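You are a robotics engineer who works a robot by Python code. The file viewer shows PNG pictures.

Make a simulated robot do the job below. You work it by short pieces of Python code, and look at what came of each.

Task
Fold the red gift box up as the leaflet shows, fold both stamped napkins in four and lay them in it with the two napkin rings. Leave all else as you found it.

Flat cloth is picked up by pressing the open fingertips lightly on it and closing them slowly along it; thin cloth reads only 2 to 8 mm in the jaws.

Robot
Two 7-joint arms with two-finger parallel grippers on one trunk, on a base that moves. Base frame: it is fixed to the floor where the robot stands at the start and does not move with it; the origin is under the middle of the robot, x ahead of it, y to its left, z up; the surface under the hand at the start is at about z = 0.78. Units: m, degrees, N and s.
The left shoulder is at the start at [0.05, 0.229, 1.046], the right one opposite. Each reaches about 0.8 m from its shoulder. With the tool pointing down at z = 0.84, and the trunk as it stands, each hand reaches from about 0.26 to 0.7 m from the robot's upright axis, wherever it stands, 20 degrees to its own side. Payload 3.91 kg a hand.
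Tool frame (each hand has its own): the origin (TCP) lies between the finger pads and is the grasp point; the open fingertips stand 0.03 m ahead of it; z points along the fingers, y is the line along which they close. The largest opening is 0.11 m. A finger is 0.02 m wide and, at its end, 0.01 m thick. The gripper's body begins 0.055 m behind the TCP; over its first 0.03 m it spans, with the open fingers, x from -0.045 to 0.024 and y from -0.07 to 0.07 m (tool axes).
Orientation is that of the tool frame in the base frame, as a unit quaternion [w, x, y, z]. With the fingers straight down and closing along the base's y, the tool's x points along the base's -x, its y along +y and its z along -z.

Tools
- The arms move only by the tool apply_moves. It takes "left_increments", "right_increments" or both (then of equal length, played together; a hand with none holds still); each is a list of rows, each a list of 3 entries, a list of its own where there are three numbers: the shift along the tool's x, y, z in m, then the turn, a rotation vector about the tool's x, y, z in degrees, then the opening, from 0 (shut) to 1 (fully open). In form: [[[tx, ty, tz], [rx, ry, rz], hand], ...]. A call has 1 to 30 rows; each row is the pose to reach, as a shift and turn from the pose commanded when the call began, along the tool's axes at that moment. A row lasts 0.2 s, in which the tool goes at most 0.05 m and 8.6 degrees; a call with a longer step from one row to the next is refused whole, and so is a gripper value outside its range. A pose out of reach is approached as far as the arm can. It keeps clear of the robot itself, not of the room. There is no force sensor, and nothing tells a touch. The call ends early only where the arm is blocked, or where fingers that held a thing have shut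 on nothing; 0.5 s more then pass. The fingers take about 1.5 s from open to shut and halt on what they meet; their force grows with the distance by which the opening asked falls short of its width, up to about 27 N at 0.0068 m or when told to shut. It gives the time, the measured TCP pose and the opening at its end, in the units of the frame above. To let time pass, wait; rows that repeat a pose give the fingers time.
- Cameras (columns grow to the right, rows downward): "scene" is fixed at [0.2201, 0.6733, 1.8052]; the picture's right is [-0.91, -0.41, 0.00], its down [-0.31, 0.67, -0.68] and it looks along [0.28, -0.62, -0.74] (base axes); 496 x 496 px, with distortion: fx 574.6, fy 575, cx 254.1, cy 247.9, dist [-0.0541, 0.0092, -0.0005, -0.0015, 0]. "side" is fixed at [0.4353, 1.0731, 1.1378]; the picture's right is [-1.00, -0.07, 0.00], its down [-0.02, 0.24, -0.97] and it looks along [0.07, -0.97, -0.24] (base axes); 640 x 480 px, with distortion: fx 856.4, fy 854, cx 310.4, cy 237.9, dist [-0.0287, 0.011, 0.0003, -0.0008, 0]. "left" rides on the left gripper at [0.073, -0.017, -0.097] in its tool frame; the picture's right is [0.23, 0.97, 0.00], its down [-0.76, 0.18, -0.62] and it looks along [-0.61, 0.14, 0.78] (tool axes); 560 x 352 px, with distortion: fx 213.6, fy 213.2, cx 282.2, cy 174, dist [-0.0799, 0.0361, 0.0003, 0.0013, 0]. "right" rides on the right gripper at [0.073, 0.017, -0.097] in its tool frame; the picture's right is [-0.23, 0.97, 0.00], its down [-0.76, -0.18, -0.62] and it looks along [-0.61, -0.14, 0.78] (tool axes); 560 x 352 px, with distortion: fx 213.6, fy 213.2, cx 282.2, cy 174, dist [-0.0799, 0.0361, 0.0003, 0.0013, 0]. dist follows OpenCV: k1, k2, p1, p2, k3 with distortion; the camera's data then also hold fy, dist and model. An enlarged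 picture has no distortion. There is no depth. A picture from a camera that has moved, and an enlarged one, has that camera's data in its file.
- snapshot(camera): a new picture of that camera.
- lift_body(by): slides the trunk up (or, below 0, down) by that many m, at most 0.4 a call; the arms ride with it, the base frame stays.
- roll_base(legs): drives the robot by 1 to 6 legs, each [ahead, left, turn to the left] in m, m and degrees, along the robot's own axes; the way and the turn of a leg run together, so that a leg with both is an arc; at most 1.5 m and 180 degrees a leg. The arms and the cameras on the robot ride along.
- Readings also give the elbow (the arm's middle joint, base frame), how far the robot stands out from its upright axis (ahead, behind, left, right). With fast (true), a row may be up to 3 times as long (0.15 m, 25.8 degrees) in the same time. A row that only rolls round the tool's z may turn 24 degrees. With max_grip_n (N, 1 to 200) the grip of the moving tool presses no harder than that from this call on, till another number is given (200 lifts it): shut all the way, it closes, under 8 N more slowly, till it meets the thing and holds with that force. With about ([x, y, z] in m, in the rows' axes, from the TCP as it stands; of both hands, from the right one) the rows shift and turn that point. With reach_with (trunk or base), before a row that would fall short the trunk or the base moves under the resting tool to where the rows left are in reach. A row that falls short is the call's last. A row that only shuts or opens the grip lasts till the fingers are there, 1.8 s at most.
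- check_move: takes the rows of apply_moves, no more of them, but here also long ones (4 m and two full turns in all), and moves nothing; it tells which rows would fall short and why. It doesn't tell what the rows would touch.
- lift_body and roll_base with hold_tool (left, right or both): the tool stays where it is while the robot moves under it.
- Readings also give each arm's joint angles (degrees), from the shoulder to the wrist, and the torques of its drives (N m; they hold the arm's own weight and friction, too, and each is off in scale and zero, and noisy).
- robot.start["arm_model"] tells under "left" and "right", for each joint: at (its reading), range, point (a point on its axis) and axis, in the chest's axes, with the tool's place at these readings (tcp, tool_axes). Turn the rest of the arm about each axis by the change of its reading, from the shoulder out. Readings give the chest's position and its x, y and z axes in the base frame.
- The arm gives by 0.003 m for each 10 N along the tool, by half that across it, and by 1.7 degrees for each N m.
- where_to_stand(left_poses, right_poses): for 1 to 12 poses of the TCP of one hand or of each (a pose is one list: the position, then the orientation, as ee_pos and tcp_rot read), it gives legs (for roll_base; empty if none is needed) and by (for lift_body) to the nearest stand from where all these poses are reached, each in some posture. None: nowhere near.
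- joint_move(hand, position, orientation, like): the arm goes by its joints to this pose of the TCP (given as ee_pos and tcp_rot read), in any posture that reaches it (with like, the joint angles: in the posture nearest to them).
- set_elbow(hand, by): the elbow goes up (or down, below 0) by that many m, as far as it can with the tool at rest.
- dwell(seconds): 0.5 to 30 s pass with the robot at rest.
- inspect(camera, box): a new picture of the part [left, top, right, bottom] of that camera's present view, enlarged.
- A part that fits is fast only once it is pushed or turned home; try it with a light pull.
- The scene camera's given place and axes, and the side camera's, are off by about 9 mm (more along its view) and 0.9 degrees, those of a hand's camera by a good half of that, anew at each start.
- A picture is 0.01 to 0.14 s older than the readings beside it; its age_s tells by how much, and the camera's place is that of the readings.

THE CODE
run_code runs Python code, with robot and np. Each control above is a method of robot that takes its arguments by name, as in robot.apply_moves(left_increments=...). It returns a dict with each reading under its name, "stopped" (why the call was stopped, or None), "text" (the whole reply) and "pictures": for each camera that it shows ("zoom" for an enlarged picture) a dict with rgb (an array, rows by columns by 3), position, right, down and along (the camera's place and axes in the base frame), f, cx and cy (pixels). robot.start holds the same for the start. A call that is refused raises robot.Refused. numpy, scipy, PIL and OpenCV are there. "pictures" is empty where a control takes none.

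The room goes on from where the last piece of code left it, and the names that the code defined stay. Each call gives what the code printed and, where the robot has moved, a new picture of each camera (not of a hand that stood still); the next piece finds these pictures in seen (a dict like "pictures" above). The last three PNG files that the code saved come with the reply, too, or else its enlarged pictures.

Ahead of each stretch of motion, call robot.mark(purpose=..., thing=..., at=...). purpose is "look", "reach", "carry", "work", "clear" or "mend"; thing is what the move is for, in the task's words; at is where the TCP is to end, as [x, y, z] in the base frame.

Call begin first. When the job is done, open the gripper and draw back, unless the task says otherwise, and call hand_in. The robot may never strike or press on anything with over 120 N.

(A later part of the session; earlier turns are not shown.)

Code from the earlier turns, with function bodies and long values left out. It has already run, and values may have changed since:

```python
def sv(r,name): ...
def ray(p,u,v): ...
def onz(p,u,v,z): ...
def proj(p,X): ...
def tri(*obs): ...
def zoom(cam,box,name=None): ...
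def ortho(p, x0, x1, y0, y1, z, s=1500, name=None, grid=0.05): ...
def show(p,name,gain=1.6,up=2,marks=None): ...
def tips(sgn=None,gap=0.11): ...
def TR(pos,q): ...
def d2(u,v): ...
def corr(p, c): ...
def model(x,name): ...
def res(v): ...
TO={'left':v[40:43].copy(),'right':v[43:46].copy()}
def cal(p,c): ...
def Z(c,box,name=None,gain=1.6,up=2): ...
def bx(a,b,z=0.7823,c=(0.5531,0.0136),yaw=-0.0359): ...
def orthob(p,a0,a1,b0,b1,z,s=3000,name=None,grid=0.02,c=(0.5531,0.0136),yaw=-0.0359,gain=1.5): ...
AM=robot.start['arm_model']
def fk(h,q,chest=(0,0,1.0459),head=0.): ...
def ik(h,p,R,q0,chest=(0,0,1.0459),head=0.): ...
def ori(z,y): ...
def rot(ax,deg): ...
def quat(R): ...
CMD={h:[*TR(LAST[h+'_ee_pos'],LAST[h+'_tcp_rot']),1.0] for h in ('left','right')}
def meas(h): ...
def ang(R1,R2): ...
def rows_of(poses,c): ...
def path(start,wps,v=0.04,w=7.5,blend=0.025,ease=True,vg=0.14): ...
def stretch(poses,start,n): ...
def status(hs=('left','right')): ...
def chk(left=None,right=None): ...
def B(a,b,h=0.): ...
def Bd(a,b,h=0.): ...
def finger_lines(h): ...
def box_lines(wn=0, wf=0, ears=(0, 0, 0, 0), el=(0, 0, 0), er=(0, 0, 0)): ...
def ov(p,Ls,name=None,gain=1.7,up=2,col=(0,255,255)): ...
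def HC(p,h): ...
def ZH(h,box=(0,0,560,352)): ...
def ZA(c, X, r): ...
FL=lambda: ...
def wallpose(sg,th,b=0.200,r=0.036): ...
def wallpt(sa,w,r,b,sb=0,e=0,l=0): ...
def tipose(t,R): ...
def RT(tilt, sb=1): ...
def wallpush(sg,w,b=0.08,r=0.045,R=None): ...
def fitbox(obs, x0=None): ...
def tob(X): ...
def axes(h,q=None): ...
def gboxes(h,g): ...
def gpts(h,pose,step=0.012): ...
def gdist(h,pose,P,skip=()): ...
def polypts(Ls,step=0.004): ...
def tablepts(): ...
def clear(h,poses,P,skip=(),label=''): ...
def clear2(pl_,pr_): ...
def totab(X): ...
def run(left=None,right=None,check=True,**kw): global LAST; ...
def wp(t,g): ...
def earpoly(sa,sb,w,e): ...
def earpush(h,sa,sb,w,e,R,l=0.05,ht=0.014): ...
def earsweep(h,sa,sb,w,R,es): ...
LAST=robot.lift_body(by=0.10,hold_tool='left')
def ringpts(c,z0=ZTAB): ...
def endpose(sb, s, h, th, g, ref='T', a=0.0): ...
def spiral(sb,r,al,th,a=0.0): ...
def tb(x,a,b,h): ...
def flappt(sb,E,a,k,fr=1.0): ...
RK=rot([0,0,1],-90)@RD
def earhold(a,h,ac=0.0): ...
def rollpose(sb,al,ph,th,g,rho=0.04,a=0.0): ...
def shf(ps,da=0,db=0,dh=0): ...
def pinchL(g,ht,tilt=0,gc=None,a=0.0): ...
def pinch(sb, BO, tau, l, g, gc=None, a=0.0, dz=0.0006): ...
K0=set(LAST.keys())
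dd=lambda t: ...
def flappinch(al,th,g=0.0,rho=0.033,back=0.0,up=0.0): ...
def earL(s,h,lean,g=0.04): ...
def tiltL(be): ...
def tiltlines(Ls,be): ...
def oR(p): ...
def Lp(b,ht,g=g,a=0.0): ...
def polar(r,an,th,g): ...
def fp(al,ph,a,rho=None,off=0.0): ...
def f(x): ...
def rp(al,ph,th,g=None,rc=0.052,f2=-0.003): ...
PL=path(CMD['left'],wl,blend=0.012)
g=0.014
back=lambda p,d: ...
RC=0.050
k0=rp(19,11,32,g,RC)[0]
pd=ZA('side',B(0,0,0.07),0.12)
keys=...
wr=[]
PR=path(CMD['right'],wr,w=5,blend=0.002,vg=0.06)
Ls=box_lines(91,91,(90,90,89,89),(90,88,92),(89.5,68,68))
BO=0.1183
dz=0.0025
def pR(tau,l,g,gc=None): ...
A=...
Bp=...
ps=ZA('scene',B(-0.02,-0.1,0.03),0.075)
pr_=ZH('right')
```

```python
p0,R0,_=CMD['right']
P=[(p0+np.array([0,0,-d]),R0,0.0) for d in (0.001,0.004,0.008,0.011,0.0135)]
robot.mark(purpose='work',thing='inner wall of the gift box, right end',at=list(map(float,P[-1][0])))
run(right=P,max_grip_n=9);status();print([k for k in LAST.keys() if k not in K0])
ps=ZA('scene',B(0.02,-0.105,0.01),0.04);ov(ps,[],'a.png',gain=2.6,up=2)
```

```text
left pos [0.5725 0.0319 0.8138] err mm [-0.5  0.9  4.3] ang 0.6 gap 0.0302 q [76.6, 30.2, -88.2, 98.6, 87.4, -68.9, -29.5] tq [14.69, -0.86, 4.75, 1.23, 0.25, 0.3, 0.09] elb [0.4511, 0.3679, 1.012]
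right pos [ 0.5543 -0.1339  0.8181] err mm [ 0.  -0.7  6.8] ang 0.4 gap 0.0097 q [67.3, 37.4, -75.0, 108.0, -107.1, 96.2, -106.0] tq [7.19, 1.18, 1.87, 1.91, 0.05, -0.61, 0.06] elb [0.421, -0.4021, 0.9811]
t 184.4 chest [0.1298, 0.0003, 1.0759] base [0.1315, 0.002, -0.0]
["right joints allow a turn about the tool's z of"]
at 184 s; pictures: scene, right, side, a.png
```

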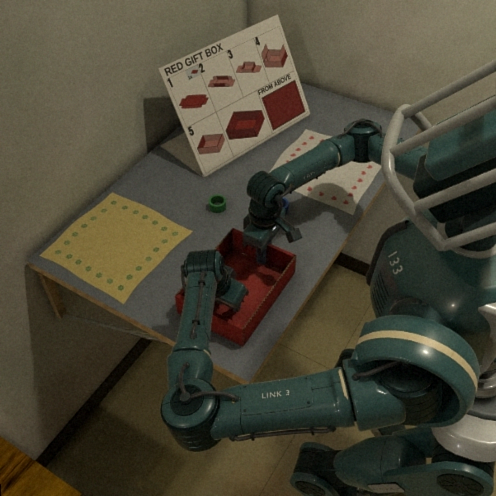

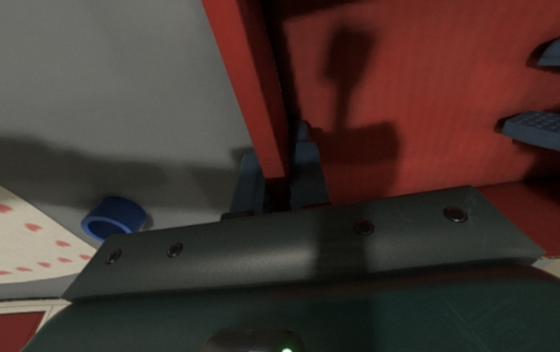

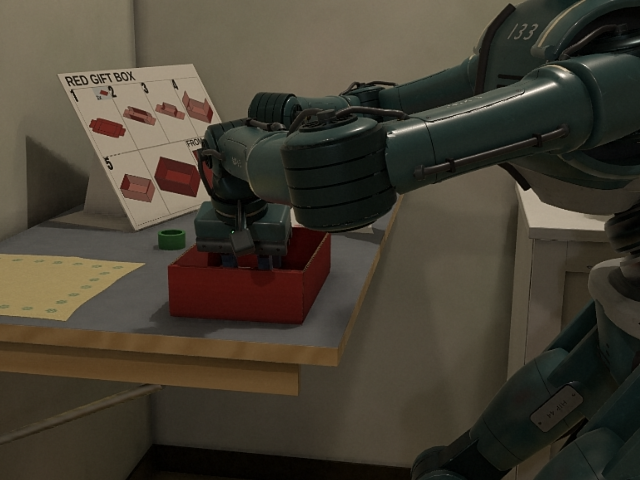

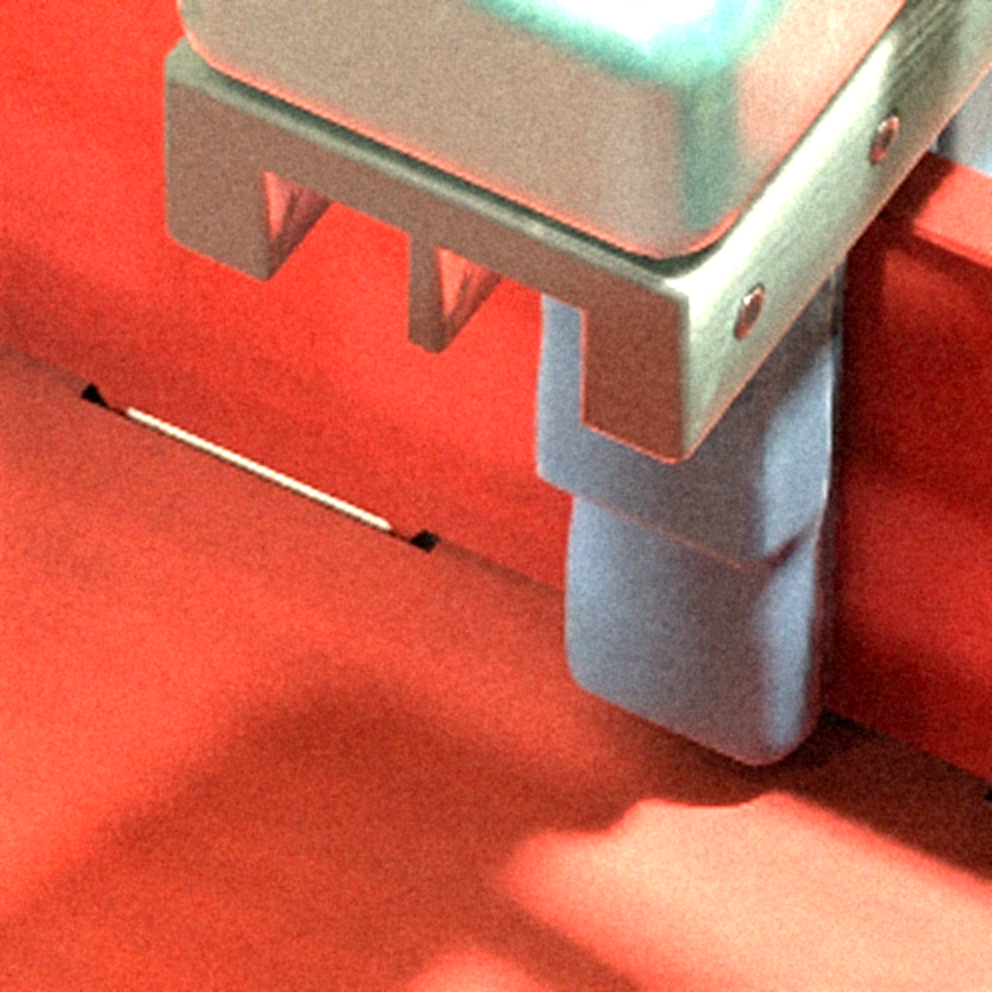

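```python
cb=tob(CMD['right'][0]);bw=cb[1]-0.0005;RR0=CMD['right'][1];print(cb)
g=0.028/0.11
def Rp(b,ht,g=g,a=cb[0]): return (B(a,b,ht+0.0327),RR0,g)
bp=bw-0.014+0.0003
CMD['right'][2]=0.0097/0.11
PR=[Rp(bw,0.000,0.02/0.11),Rp(bw,0.005)]+path(Rp(bw,0.005),[Rp(bw,0.066),Rp(bw-0.007,0.076),Rp(bp,0.074),Rp(bp,0.067)+(0.01,),Rp(bp,0.052)+(0.005,)],v=0.03,blend=0.004)
PR+=[PR[-1]]
for p in PR: print((tob(p[0])-[0,0,0.0327]).round(4)[1:],end=';')
robot.mark(purpose='work',thing='rim of the gift box, right end',at=list(map(float,PR[-1][0])))
run(right=PR,max_grip_n=200);status();print([k for k in LAST.keys() if k not in K0])
ps=ZA('scene',B(-0.01,-0.105,0.025),0.075);ov(ps,[],'a.png',gain=2.4,up=2)
pr_=ZH('right');ov(pr_,[],'b.png',gain=2.0,up=2)
```

```text
[ 0.    -0.113  0.029]
[-0.1136 -0.    ];[-0.1136  0.005 ];[-0.1136  0.0147];[-0.1136  0.0415];[-0.1165  0.0702];[-0.1272  0.0695];[-0.1272  0.063 ];[-0.1272  0.0581];[-0.1272  0.0536];[-0.1272  0.052 ];[-0.1272  0.052 ];left pos [0.5725 0.0319 0.8138] err mm [-0.5  0.9  4.3] ang 0.8 gap 0.0302 q [76.6, 30.2, -88.2, 98.5, 87.4, -68.9, -29.5] tq [14.58, -1.08, 4.8, 1.46, 0.38, 0.15, 0.11] elb [0.4511, 0.3679, 1.012]
right pos [ 0.5524 -0.1465  0.8769] err mm [-0.2  0.8  9.9] ang 0.7 gap 0.0281 q [75.2, 40.6, -73.9, 110.5, -98.2, 99.1, -105.7] tq [4.65, 2.44, -0.12, 0.67, -0.37, -0.3, 0.08] elb [0.4231, -0.4161, 1.0179]
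t 186.7 chest [0.129, 0.0005, 1.0758] base [0.1314, 0.002, -0.0]
["right joints allow a turn about the tool's z of"]
at 187 s; pictures: scene, right, side, a.png, b.png
```

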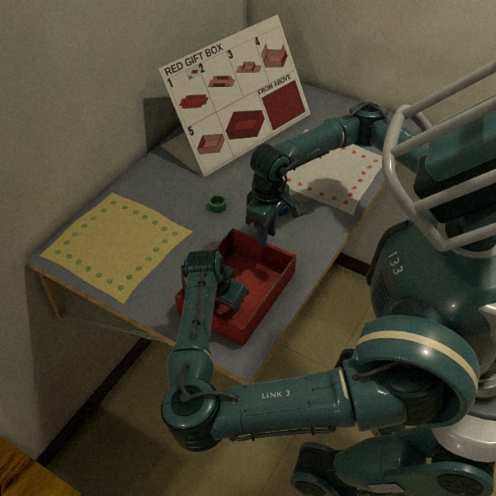

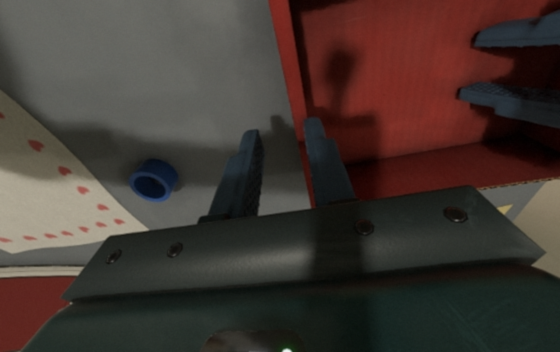

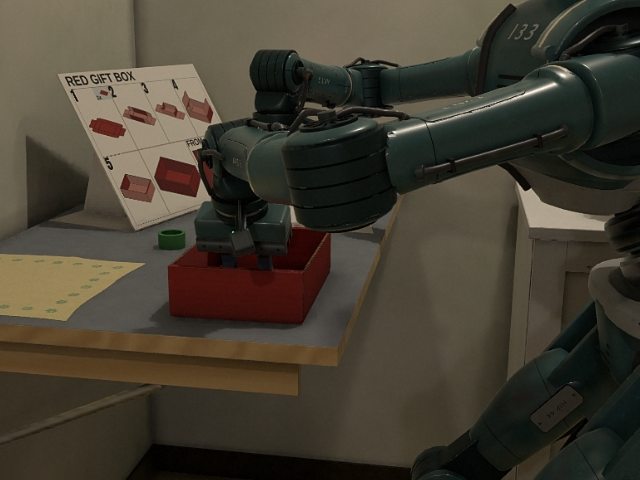

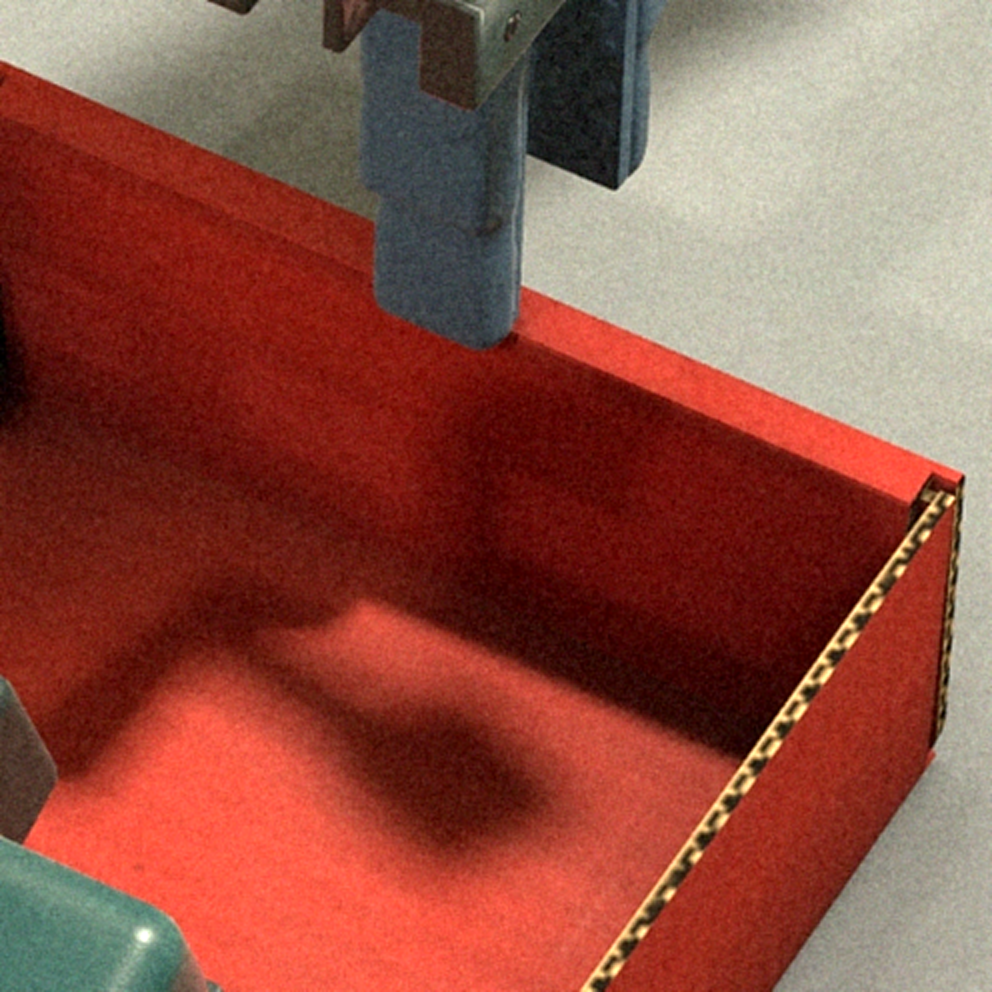

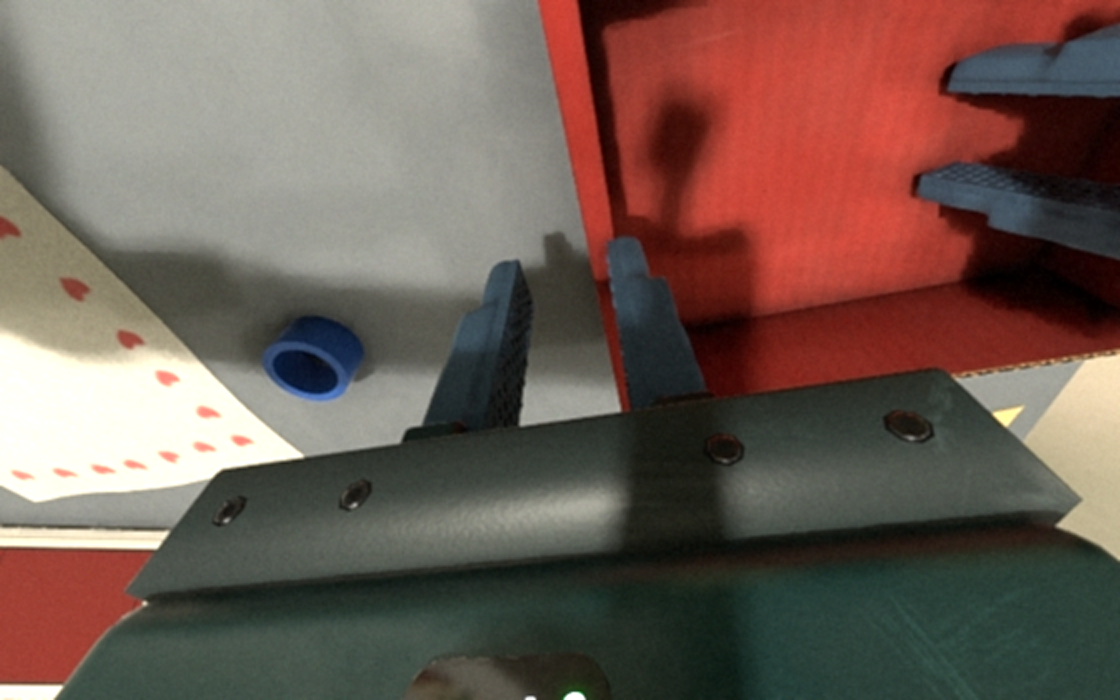

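```python
ps=ZA('scene',np.array([0.9,-0.04,0.78]),0.21);ov(ps,[],'a.png',gain=1.6,up=2)
pd=ZA('side',np.array([0.86,0.0,0.78]),0.09);ov(pd,[],'b.png',gain=1.6,up=2)
pw=ZA('scene',np.array([0.5,-0.5,0.78]),0.22);ov(pw,[],'c.png',gain=1.6,up=2)
print({k:v for k,v in robot.start.items() if k in('stands out','chest position','trunk travel left (down, up)')})
```

```text
{'trunk travel left (down, up)': [-0.266, 0.237], 'stands out': [0.47, 0.3, 0.5, 0.52], 'chest position': [0.0001, 0.0, 1.0459]}
at 187 s; pictures: a.png, b.png, c.png
```

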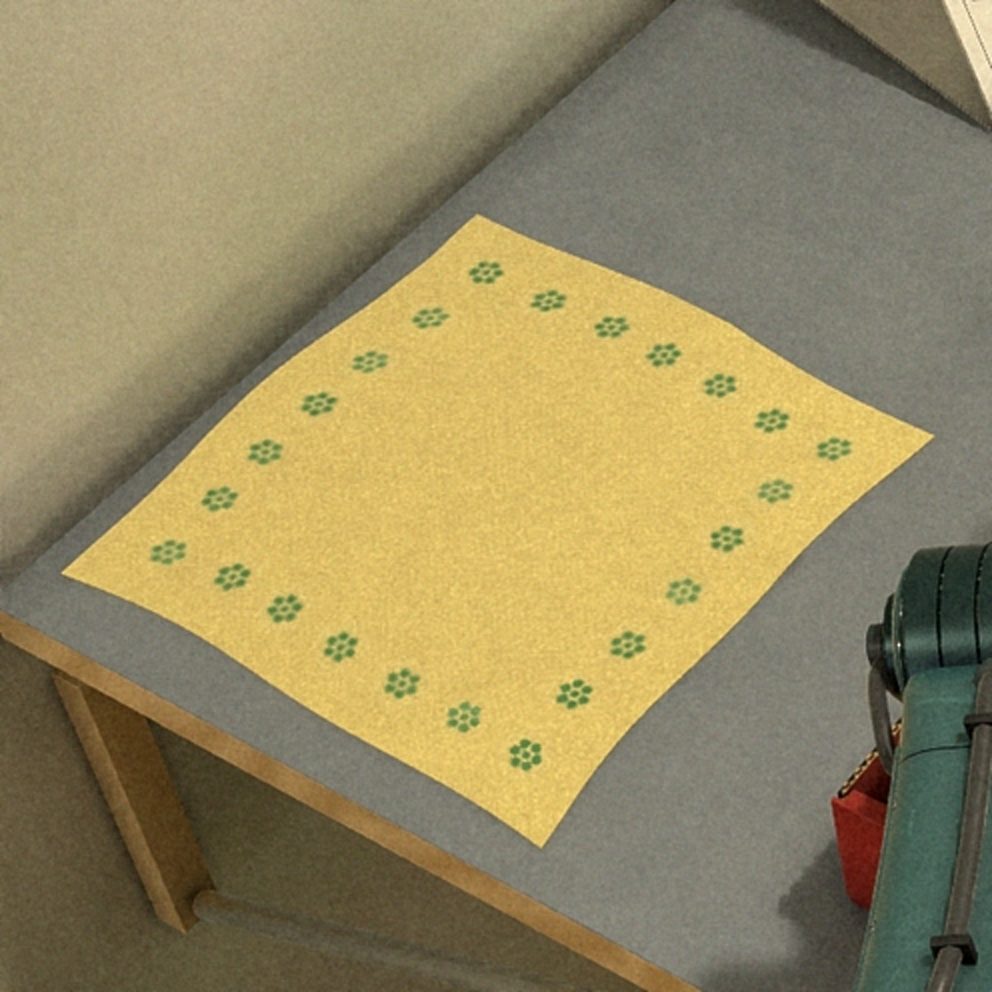

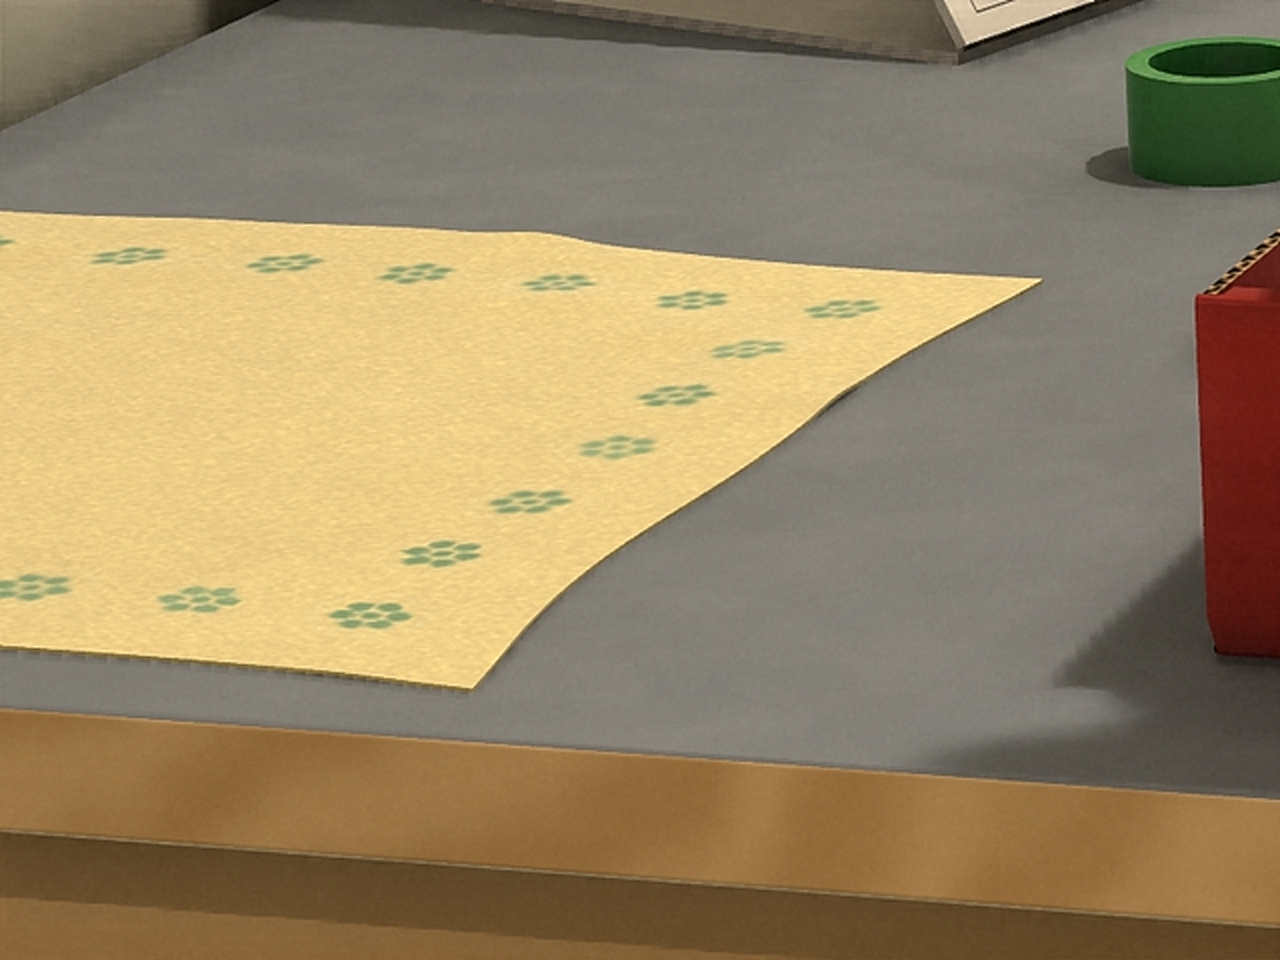

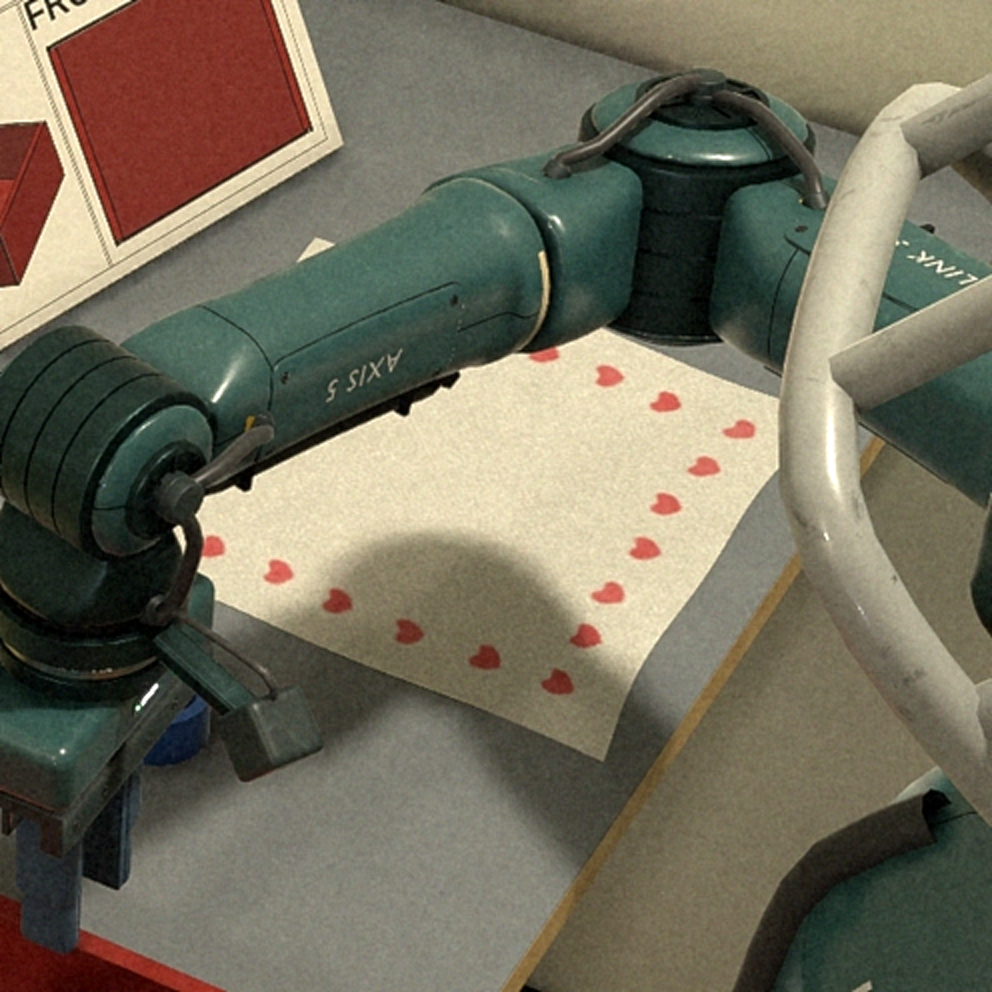

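```python
for h in('left','right'):
    P_=np.array(AM[h]['point']);print(h,P_.round(3).tolist(),'tcp',np.round(AM[h]['tcp'],3))
P_=np.array(AM['left']['point']);print('upper',np.linalg.norm(P_[3]-P_[1]),'fore',np.linalg.norm(P_[5]-P_[3]),'hand',np.linalg.norm(np.array(AM['left']['tcp'])-P_[5]))
sc=cal(robot.snapshot(camera='scene')['pictures']['scene'],'scene');sd=cal(robot.snapshot(camera='side')['pictures']['side'],'side')
YC=np.array([onz(ps,*d2(u,v),0.781) for u,v in ((542,848),(935,436),(477,214),(61,573))]);print(YC.round(4),[tob(x).round(4) for x in YC])
G=[[np.array([x,0,z]) for z in (0.3,1.2)] for x in (0.2,0.25,0.3,0.35,0.4)]+[[np.array([x,0,z]) for x in (0.1,0.45)] for z in (0.4,0.5,0.6,0.7,0.78,0.85,0.9)]
ov(sd,G,'a.png',gain=2.2,up=2);ov(sc,[],'b.png',gain=2.2,up=2)
print(onz(pw,*d2(603,761),0.781),onz(pw,*d2(318,237),0.781))
```

```text
left [[0.05, 0.165, 0.0], [0.05, 0.229, 0.0], [0.106, 0.296, 0.032], [0.251, 0.439, 0.11], [0.315, 0.368, 0.131], [0.42, 0.196, 0.158], [0.42, 0.196, 0.103]] tcp [ 0.42   0.196 -0.032]
right [[0.05, -0.165, 0.0], [0.05, -0.229, 0.0], [0.103, -0.302, 0.024], [0.242, -0.458, 0.084], [0.304, -0.385, 0.105], [0.402, -0.208, 0.134], [0.402, -0.208, 0.08]] tcp [ 0.402 -0.208 -0.056]
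upper 0.3106228098514338 fore 0.3006725461361579 hand 0.1900001315789018
[[ 0.7853  0.11    0.781 ]
 [ 0.7496 -0.1474  0.781 ]
 [ 1.0101 -0.1858  0.781 ]
 [ 1.0462  0.0715  0.781 ]] [array([ 0.202 ,  0.1548, -0.0013]), array([ 0.1957, -0.105 , -0.0013]), array([ 0.4588, -0.1136, -0.0013]), array([ 0.4656,  0.146 , -0.0013])]
[ 0.4068 -0.3624  0.781 ] [ 0.6407 -0.6493  0.781 ]
at 187 s; pictures: a.png, b.png
```

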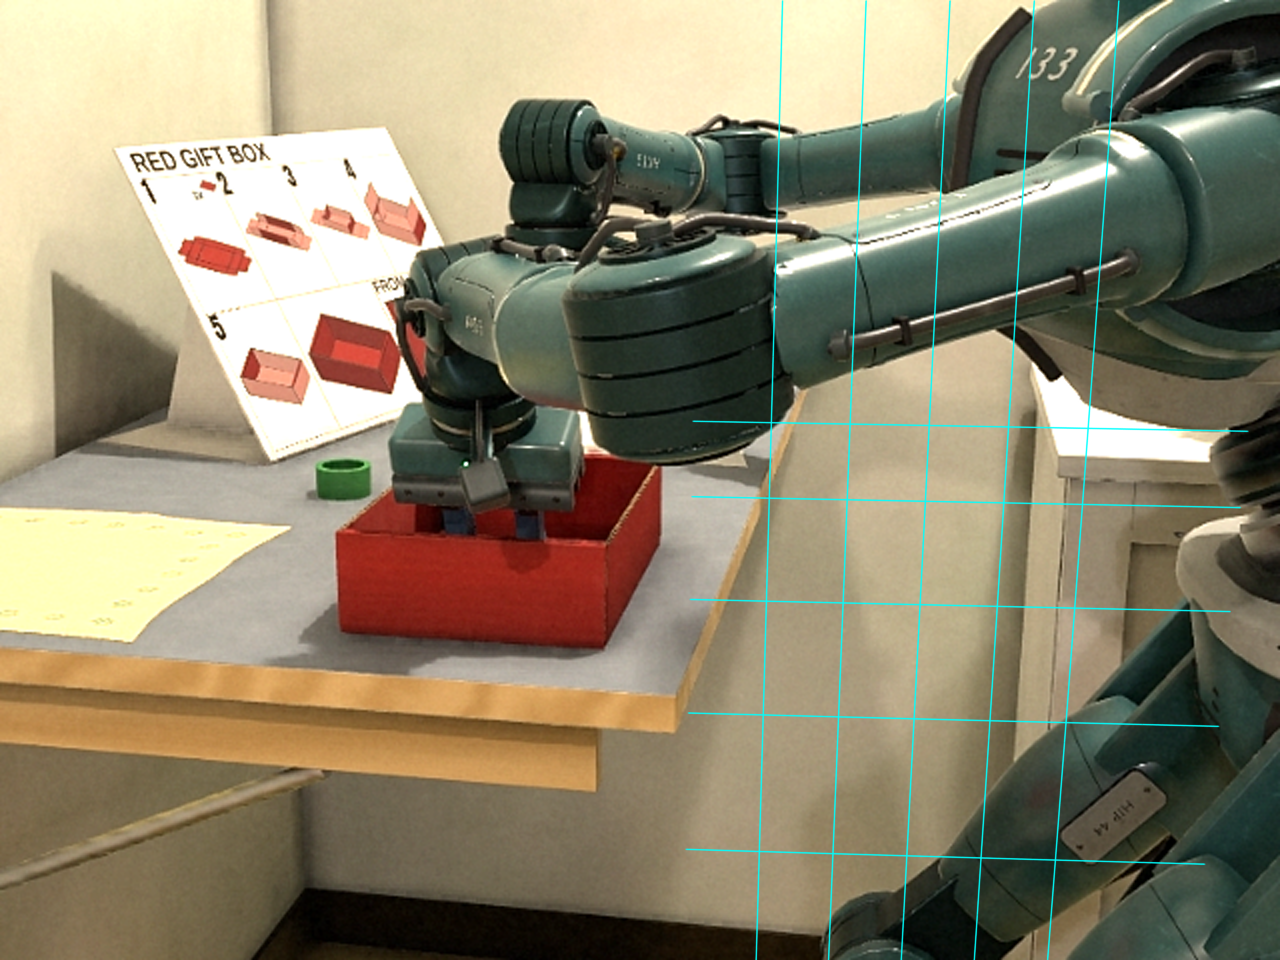

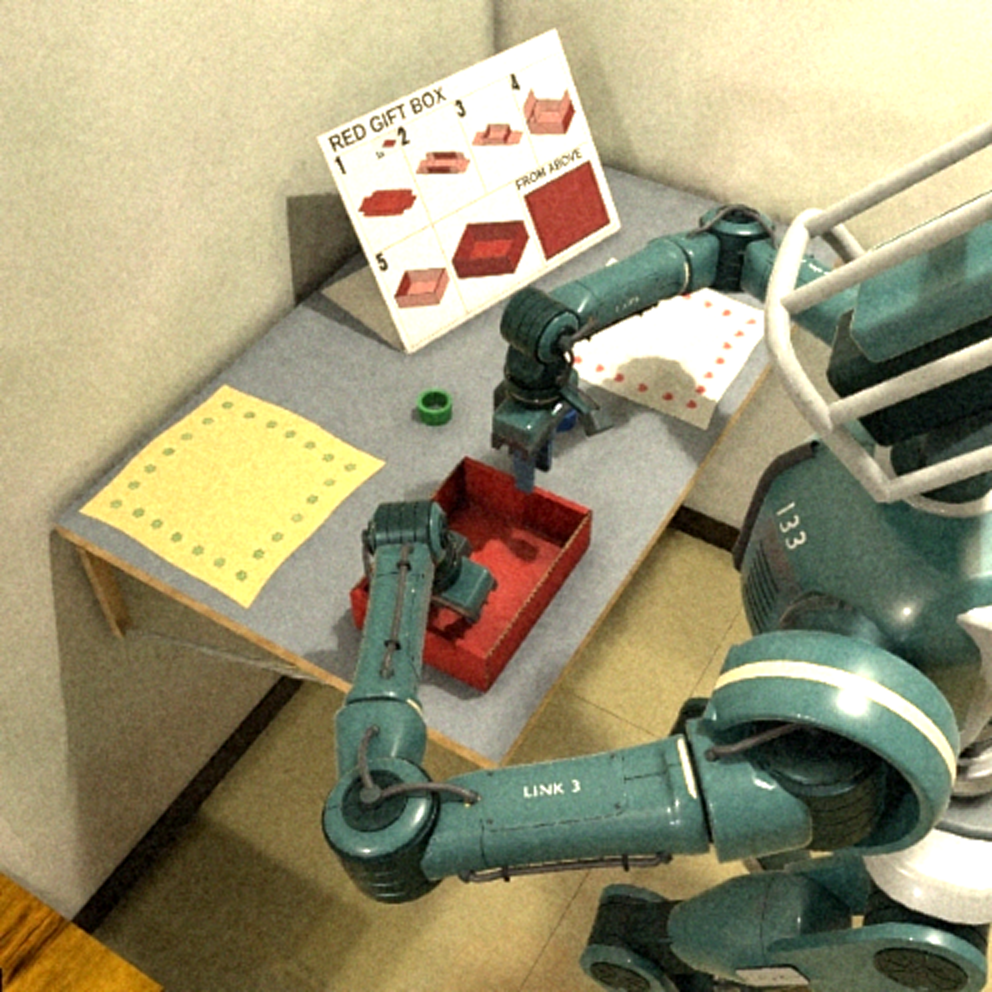

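```python
RA=ori((0,0,-1),np.cross((0,0,-1),Bd(0,1,0)))   # closing along a, camera toward +b
print(ang(RA,RK),RA.round(2))
g=0.04/0.11
pl,Rl,_=CMD['left'];pr,Rr,_=CMD['right']
PL=path(CMD['left'],[(pl+np.array([0,0,0.012]),Rl,None,0.012),(B(0,0.06,0.085+0.03),rot(Bd(1,0,0),-12)@RA,g),(B(0.06,0.13,0.115+0.03),RA,g)],v=0.03)
PR=path(CMD['right'],[(pr+np.array([0,0,0.022]),Rr,None,0.012),(B(0.0,-0.122,0.10+0.03),rot((0,0,1),-15)@Rr,None),(B(0.06,-0.10,0.115+0.03),RA,g)],v=0.03,w=12)
def limit_w(P,start):
    return max(ang(a[1],b[1]) for a,b in zip([start]+P[:-1],P))
PR=path(CMD['right'],[(pr+np.array([0,0,0.022]),Rr,None,0.012),(B(0.0,-0.122,0.10+0.03),rot((0,0,1),-15)@Rr,None),(B(0.06,-0.10,0.115+0.03),RA,g)],v=0.03,w=8.3)
PL=stretch(PL,CMD['left'],len(PR)-2)
print(len(PL),len(PR));clear2(PL,PR);chk(left=PL,right=PR)
robot.mark(purpose='clear',thing='gift box',at=list(map(float,PR[-1][0])))
run(left=PL,right=PR);status()
ps=ZA('scene',B(0,0,0.03),0.15);ov(ps,[],'a.png',gain=2.0,up=2)
pd=ZA('side',B(0,0,0.04),0.09);ov(pd,[],'b.png',gain=1.8,up=2)
pl_=ZH('left');ov(pl_,[],'c.png',gain=2.0,up=2)
```

```text
0.6000000000000124 [[ 0.11  0.99  0.  ]
 [ 0.99 -0.11  0.  ]
 [ 0.    0.   -1.  ]]
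13 15
hands: min 66.6 mm ('side', 8, array([-0.011, -0.01 ,  0.225]))
15 rows: every row is in reach
left pos [0.6404 0.1011 0.9275] err mm [-1.  -0.4  0.2] ang 0.4 gap 0.0392 q [93.0, 25.8, -86.7, 84.3, 92.5, -94.6, -37.9] tq [21.1, -0.13, 7.5, -0.12, 0.03, -0.05, 0.08] elb [0.468, 0.347, 1.092]
right pos [ 0.615  -0.1272  0.9269] err mm [-0.3 -0.1 -0.4] ang 0.5 gap 0.0403 q [83.8, 31.2, -74.1, 93.1, -94.4, 103.2, -23.0] tq [13.48, 1.82, 5.8, 1.95, 0.07, 0.07, 0.13] elb [0.456, -0.3731, 1.0508]
t 190.7 chest [0.131, 0.0001, 1.0756] base [0.1315, 0.002, -0.0]
at 191 s; pictures: scene, right, left, side, a.png, b.png, c.png
```

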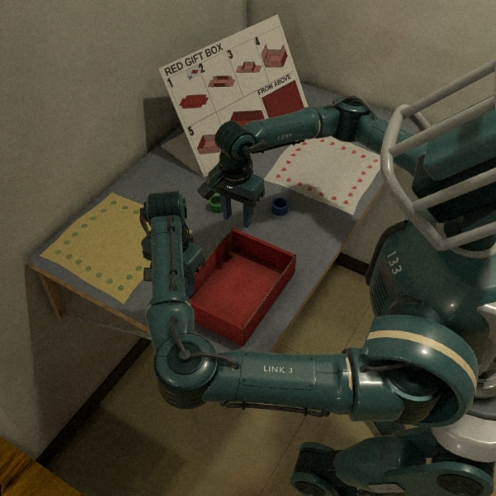

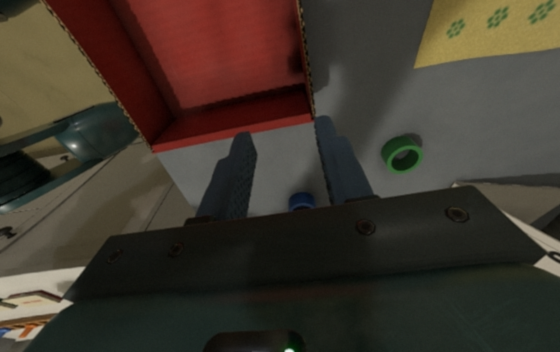

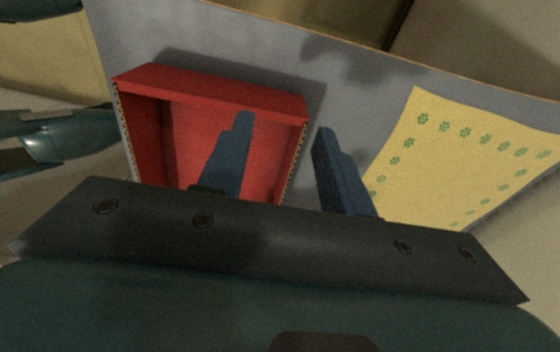

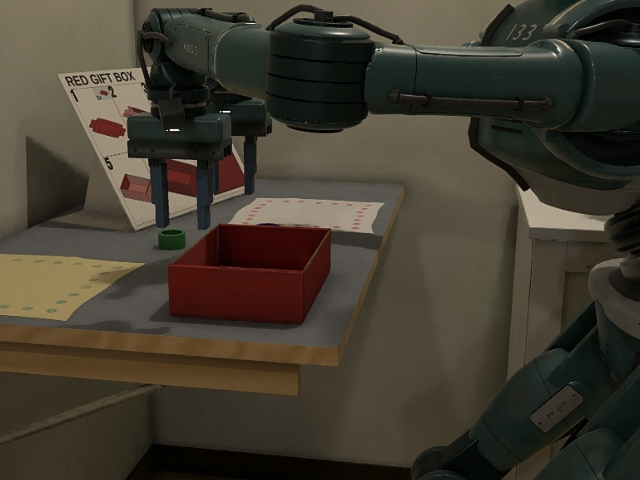

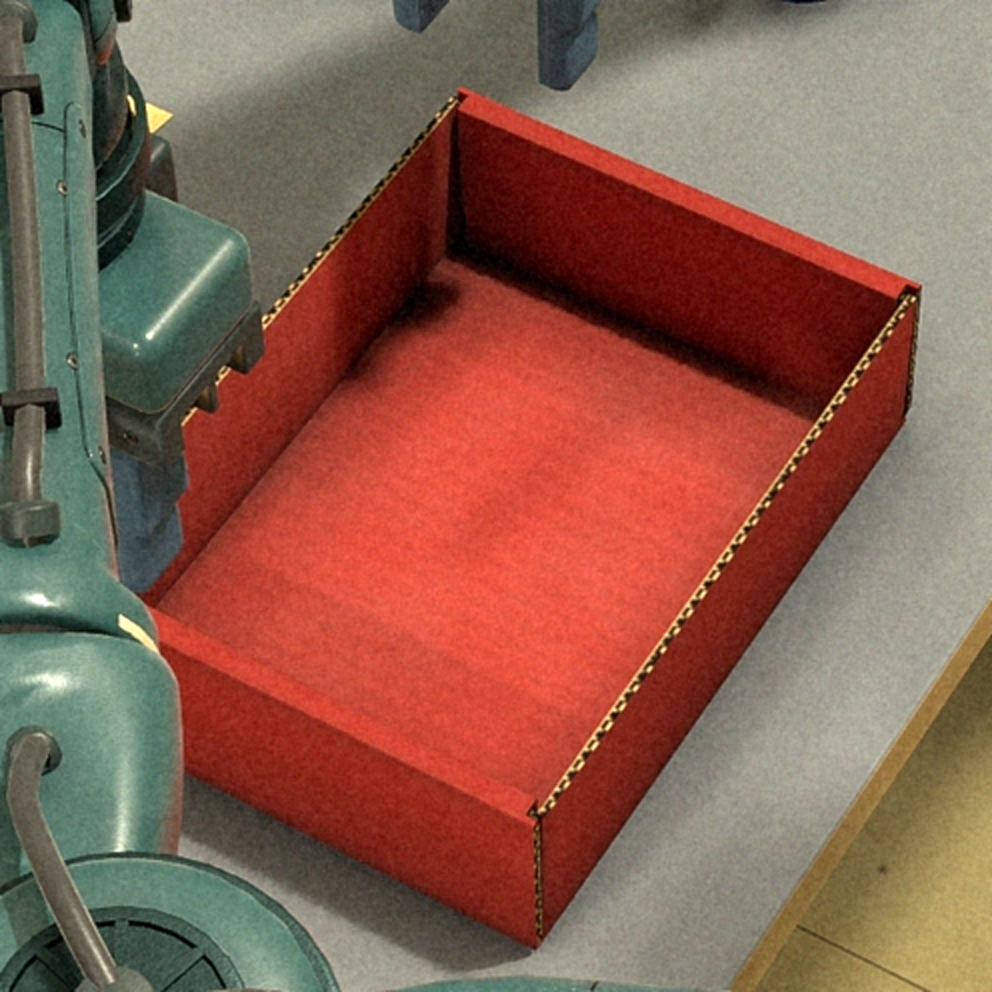

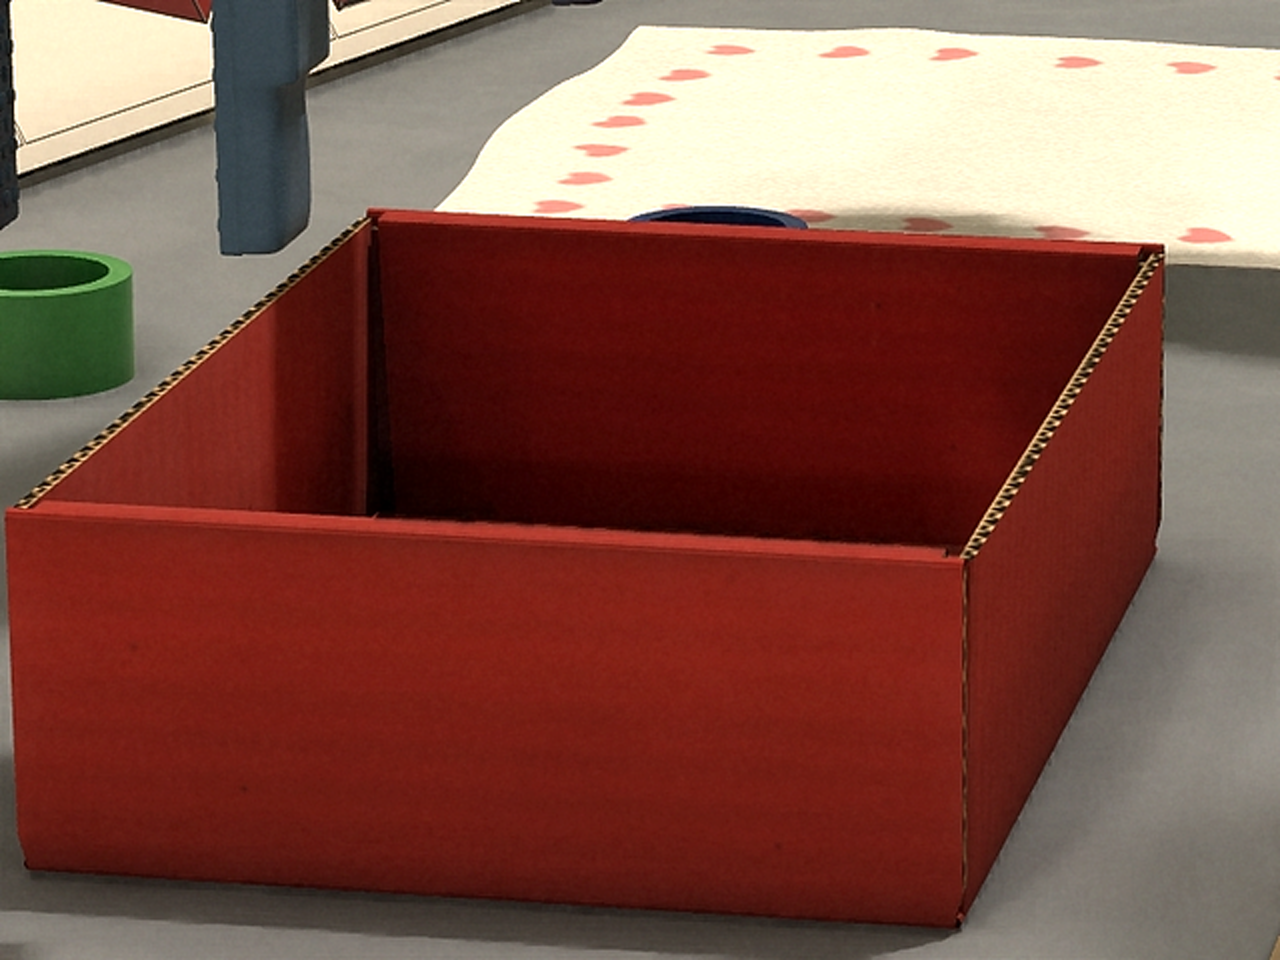

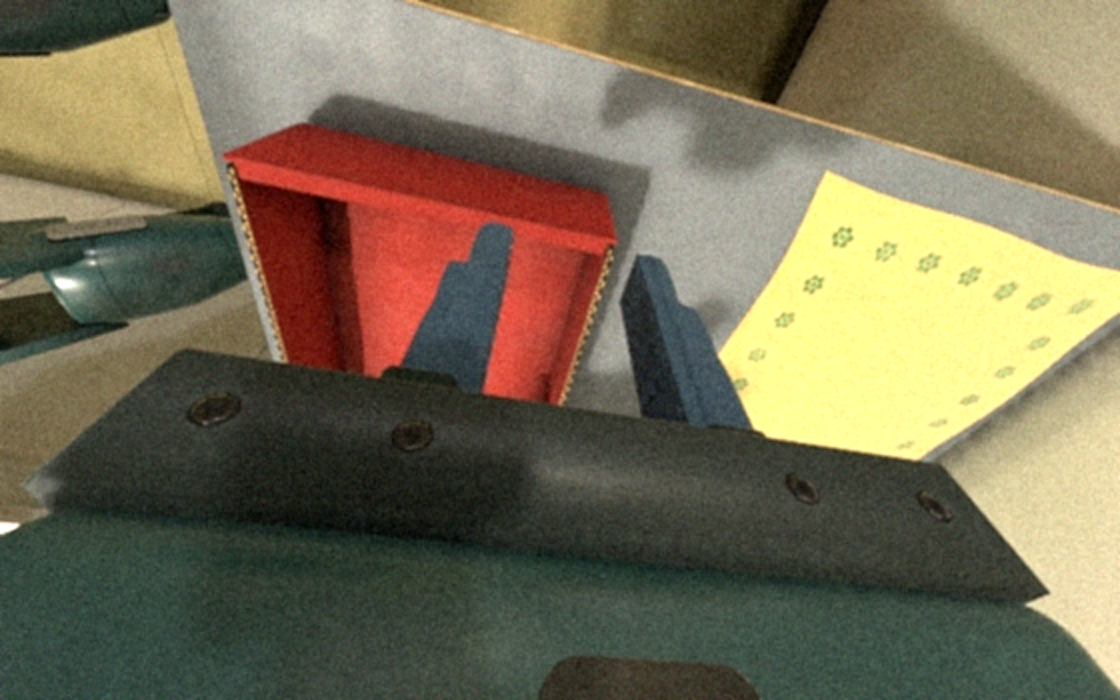

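```python
py=ZA('scene',np.array([0.9,-0.04,0.78]),0.21)
pw=ZA('scene',np.array([0.52,-0.5,0.78]),0.2);pw0=pw
ortho(pw,0.36,0.72,-0.70,-0.32,0.781,s=2500,name='c.png',grid=0.05)
for uv in ((260,678),(300,706),(340,732),(660,285),(700,306),(735,327),(770,354),(640,715),(725,625),(820,527),(180,465),(260,368),(365,302)):
    print(uv,tob(onz(py,*d2(*uv),0.7815)).round(4)[:2])
robot.mark(purpose='reach',thing='yellow napkin',at=[0.83,0.03,0.927])
LAST=robot.roll_base(legs=[[0.18,0,-5]])
print(LAST['stopped'])
for h in CMD: CMD[h]=[*meas(h),0.04/0.11]
status()
```

```text
(260, 678) [0.3547 0.1466]
(300, 706) [0.3308 0.1494]
(340, 732) [0.308  0.1513]
(660, 285) [ 0.3563 -0.1188]
(700, 306) [ 0.3324 -0.1172]
(735, 327) [ 0.3107 -0.1144]
(770, 354) [ 0.287  -0.1086]
(640, 715) [0.2098 0.0832]
(725, 625) [0.209  0.0278]
(820, 527) [ 0.2072 -0.0361]
(180, 465) [0.4656 0.075 ]
(260, 368) [0.4762 0.0133]
(365, 302) [ 0.4641 -0.0423]
None
left pos [0.8235 0.0492 0.9275] err mm [0. 0. 0.] ang 0.0 gap 0.0392 q [92.9, 26.0, -86.7, 84.5, 92.3, -94.5, -37.8] tq [21.14, 0.02, 7.68, -0.08, 0.02, -0.03, 0.08] elb [0.6731, 0.309, 1.0909]
right pos [ 0.7778 -0.1762  0.9273] err mm [0. 0. 0.] ang 0.0 gap 0.0403 q [83.8, 31.2, -74.0, 93.2, -94.4, 103.2, -22.9] tq [14.27, 0.91, 5.38, 1.45, 0.0, -0.03, 0.09] elb [0.598, -0.4071, 1.0508]
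t 192.6 chest [0.3071, -0.0073, 1.0757] base [0.3075, -0.0053, -5.0]
at 193 s; pictures: scene, right, left, side, c.png
```

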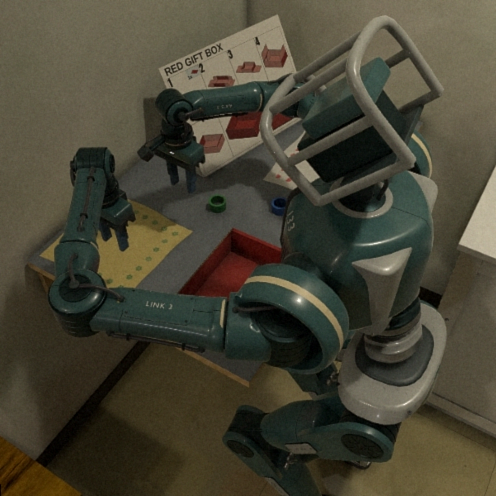

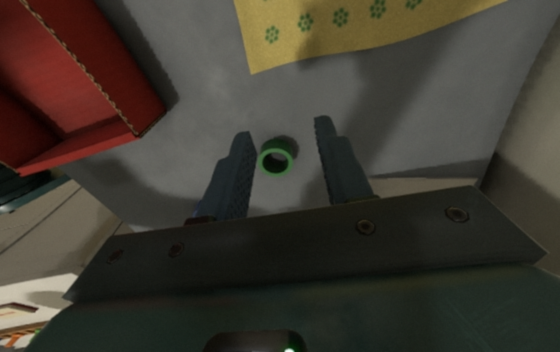

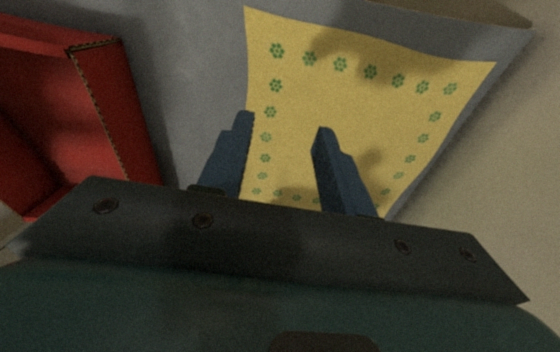

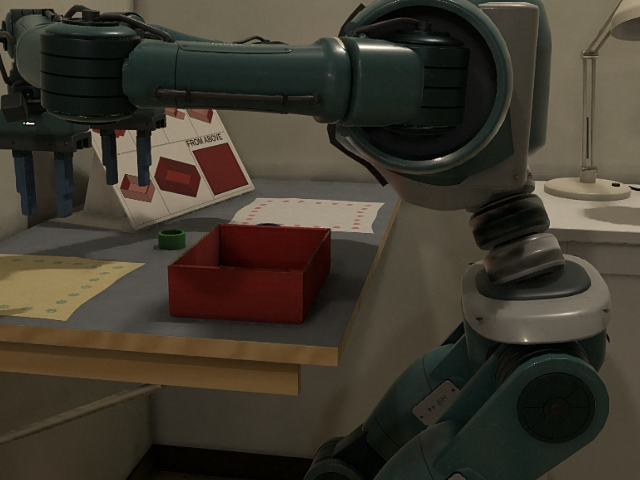

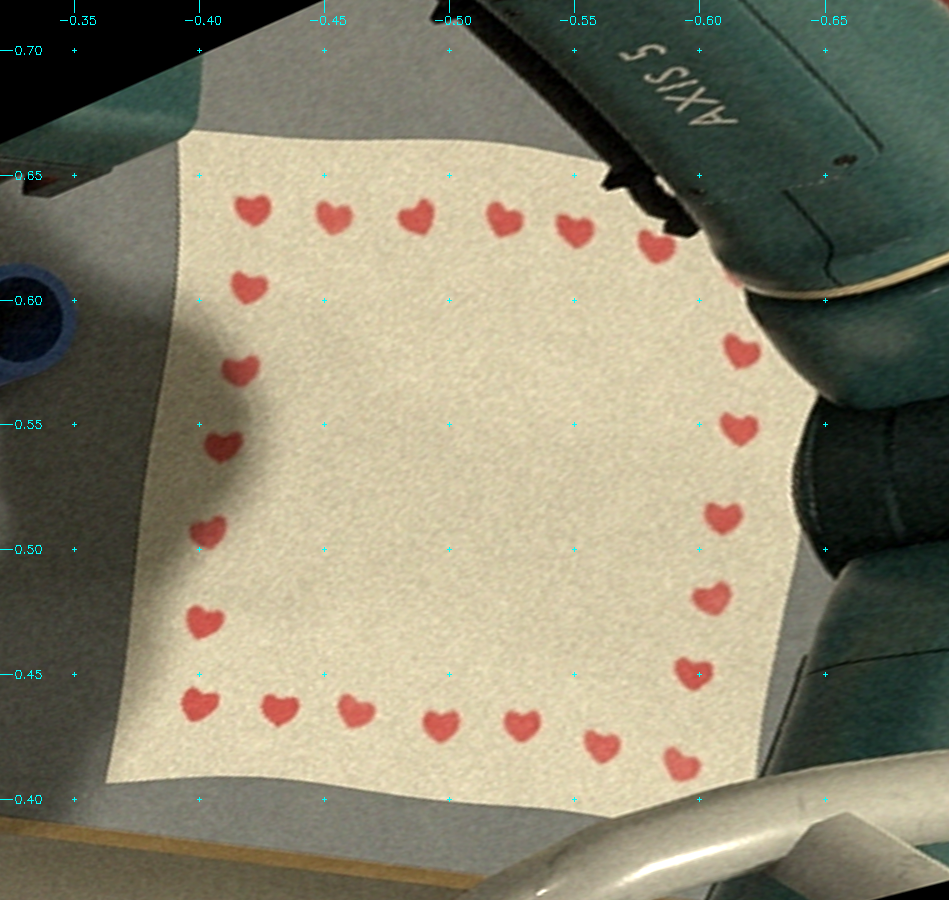

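```python
TZ=0.780
def T(a,b,ht): 
    p=B(a,b,0);p[2]=TZ+ht;return p
DZ={'left':0.0006,'right':0.0022}
def cp(h,a,b,ht,R,g):
    # true fingertip centre at (a,b), ht over the table
    t=T(a,b,ht+DZ[h])-np.r_[TO[h][:2],0]
    return (*tipose(t,R),g/0.11)
yl=(0.335,0.132);yr=(0.328,-0.0995)
PL=path(CMD['left'],[cp('left',yl[0]-0.01,yl[1],0.06,RA,0.04),cp('left',*yl,0.018,RA,0.04)],v=0.035)
PR=path(CMD['right'],[cp('right',yr[0]-0.01,yr[1],0.06,RA,0.04),cp('right',*yr,0.018,RA,0.04)],v=0.035)
n=max(len(PL),len(PR));PL=stretch(PL,CMD['left'],n);PR=stretch(PR,CMD['right'],n)
clear2(PL,PR)
robot.mark(purpose='reach',thing='yellow napkin',at=list(map(float,PL[-1][0])))
run(left=PL,right=PR);status()
YL=[np.vstack([YC,YC[:1]]),np.array([T(*yl,0.001),T(*yr,0.001)])]
pl_=ZH('left');ov(pl_,YL,'a.png',gain=1.5,up=2)
pr_=ZH('right');ov(pr_,YL,'b.png',gain=1.5,up=2)
pd=ZA('side',T(0.30,0.02,0.03),0.09);ov(pd,YL+FL(),'c.png',gain=1.6,up=2)
```

```text
hands: min 82.1 mm ('wrist', 0, array([ 0.282, -0.028,  0.267]))
left pos [0.9159 0.0745 0.8288] err mm [ 1.  -0.1  0.2] ang 0.2 gap 0.0392 q [83.6, 17.3, -88.9, 55.0, 85.4, -85.7, -53.9] tq [23.81, 0.17, 6.12, 0.63, -0.06, 0.0, 0.13] elb [0.6819, 0.263, 1.042]
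right pos [ 0.8816 -0.1599  0.8302] err mm [ 0.1 -0.7  0. ] ang 0.2 gap 0.0403 q [79.1, 15.1, -79.9, 58.4, -102.6, 90.4, -46.1] tq [16.42, 1.04, 4.45, 2.35, 0.01, -0.08, 0.12] elb [0.6311, -0.3268, 1.0219]
t 194.3 chest [0.3075, -0.0074, 1.0755] base [0.3079, -0.0053, -5.0]
at 194 s; pictures: scene, right, left, side, a.png, b.png, c.png
```

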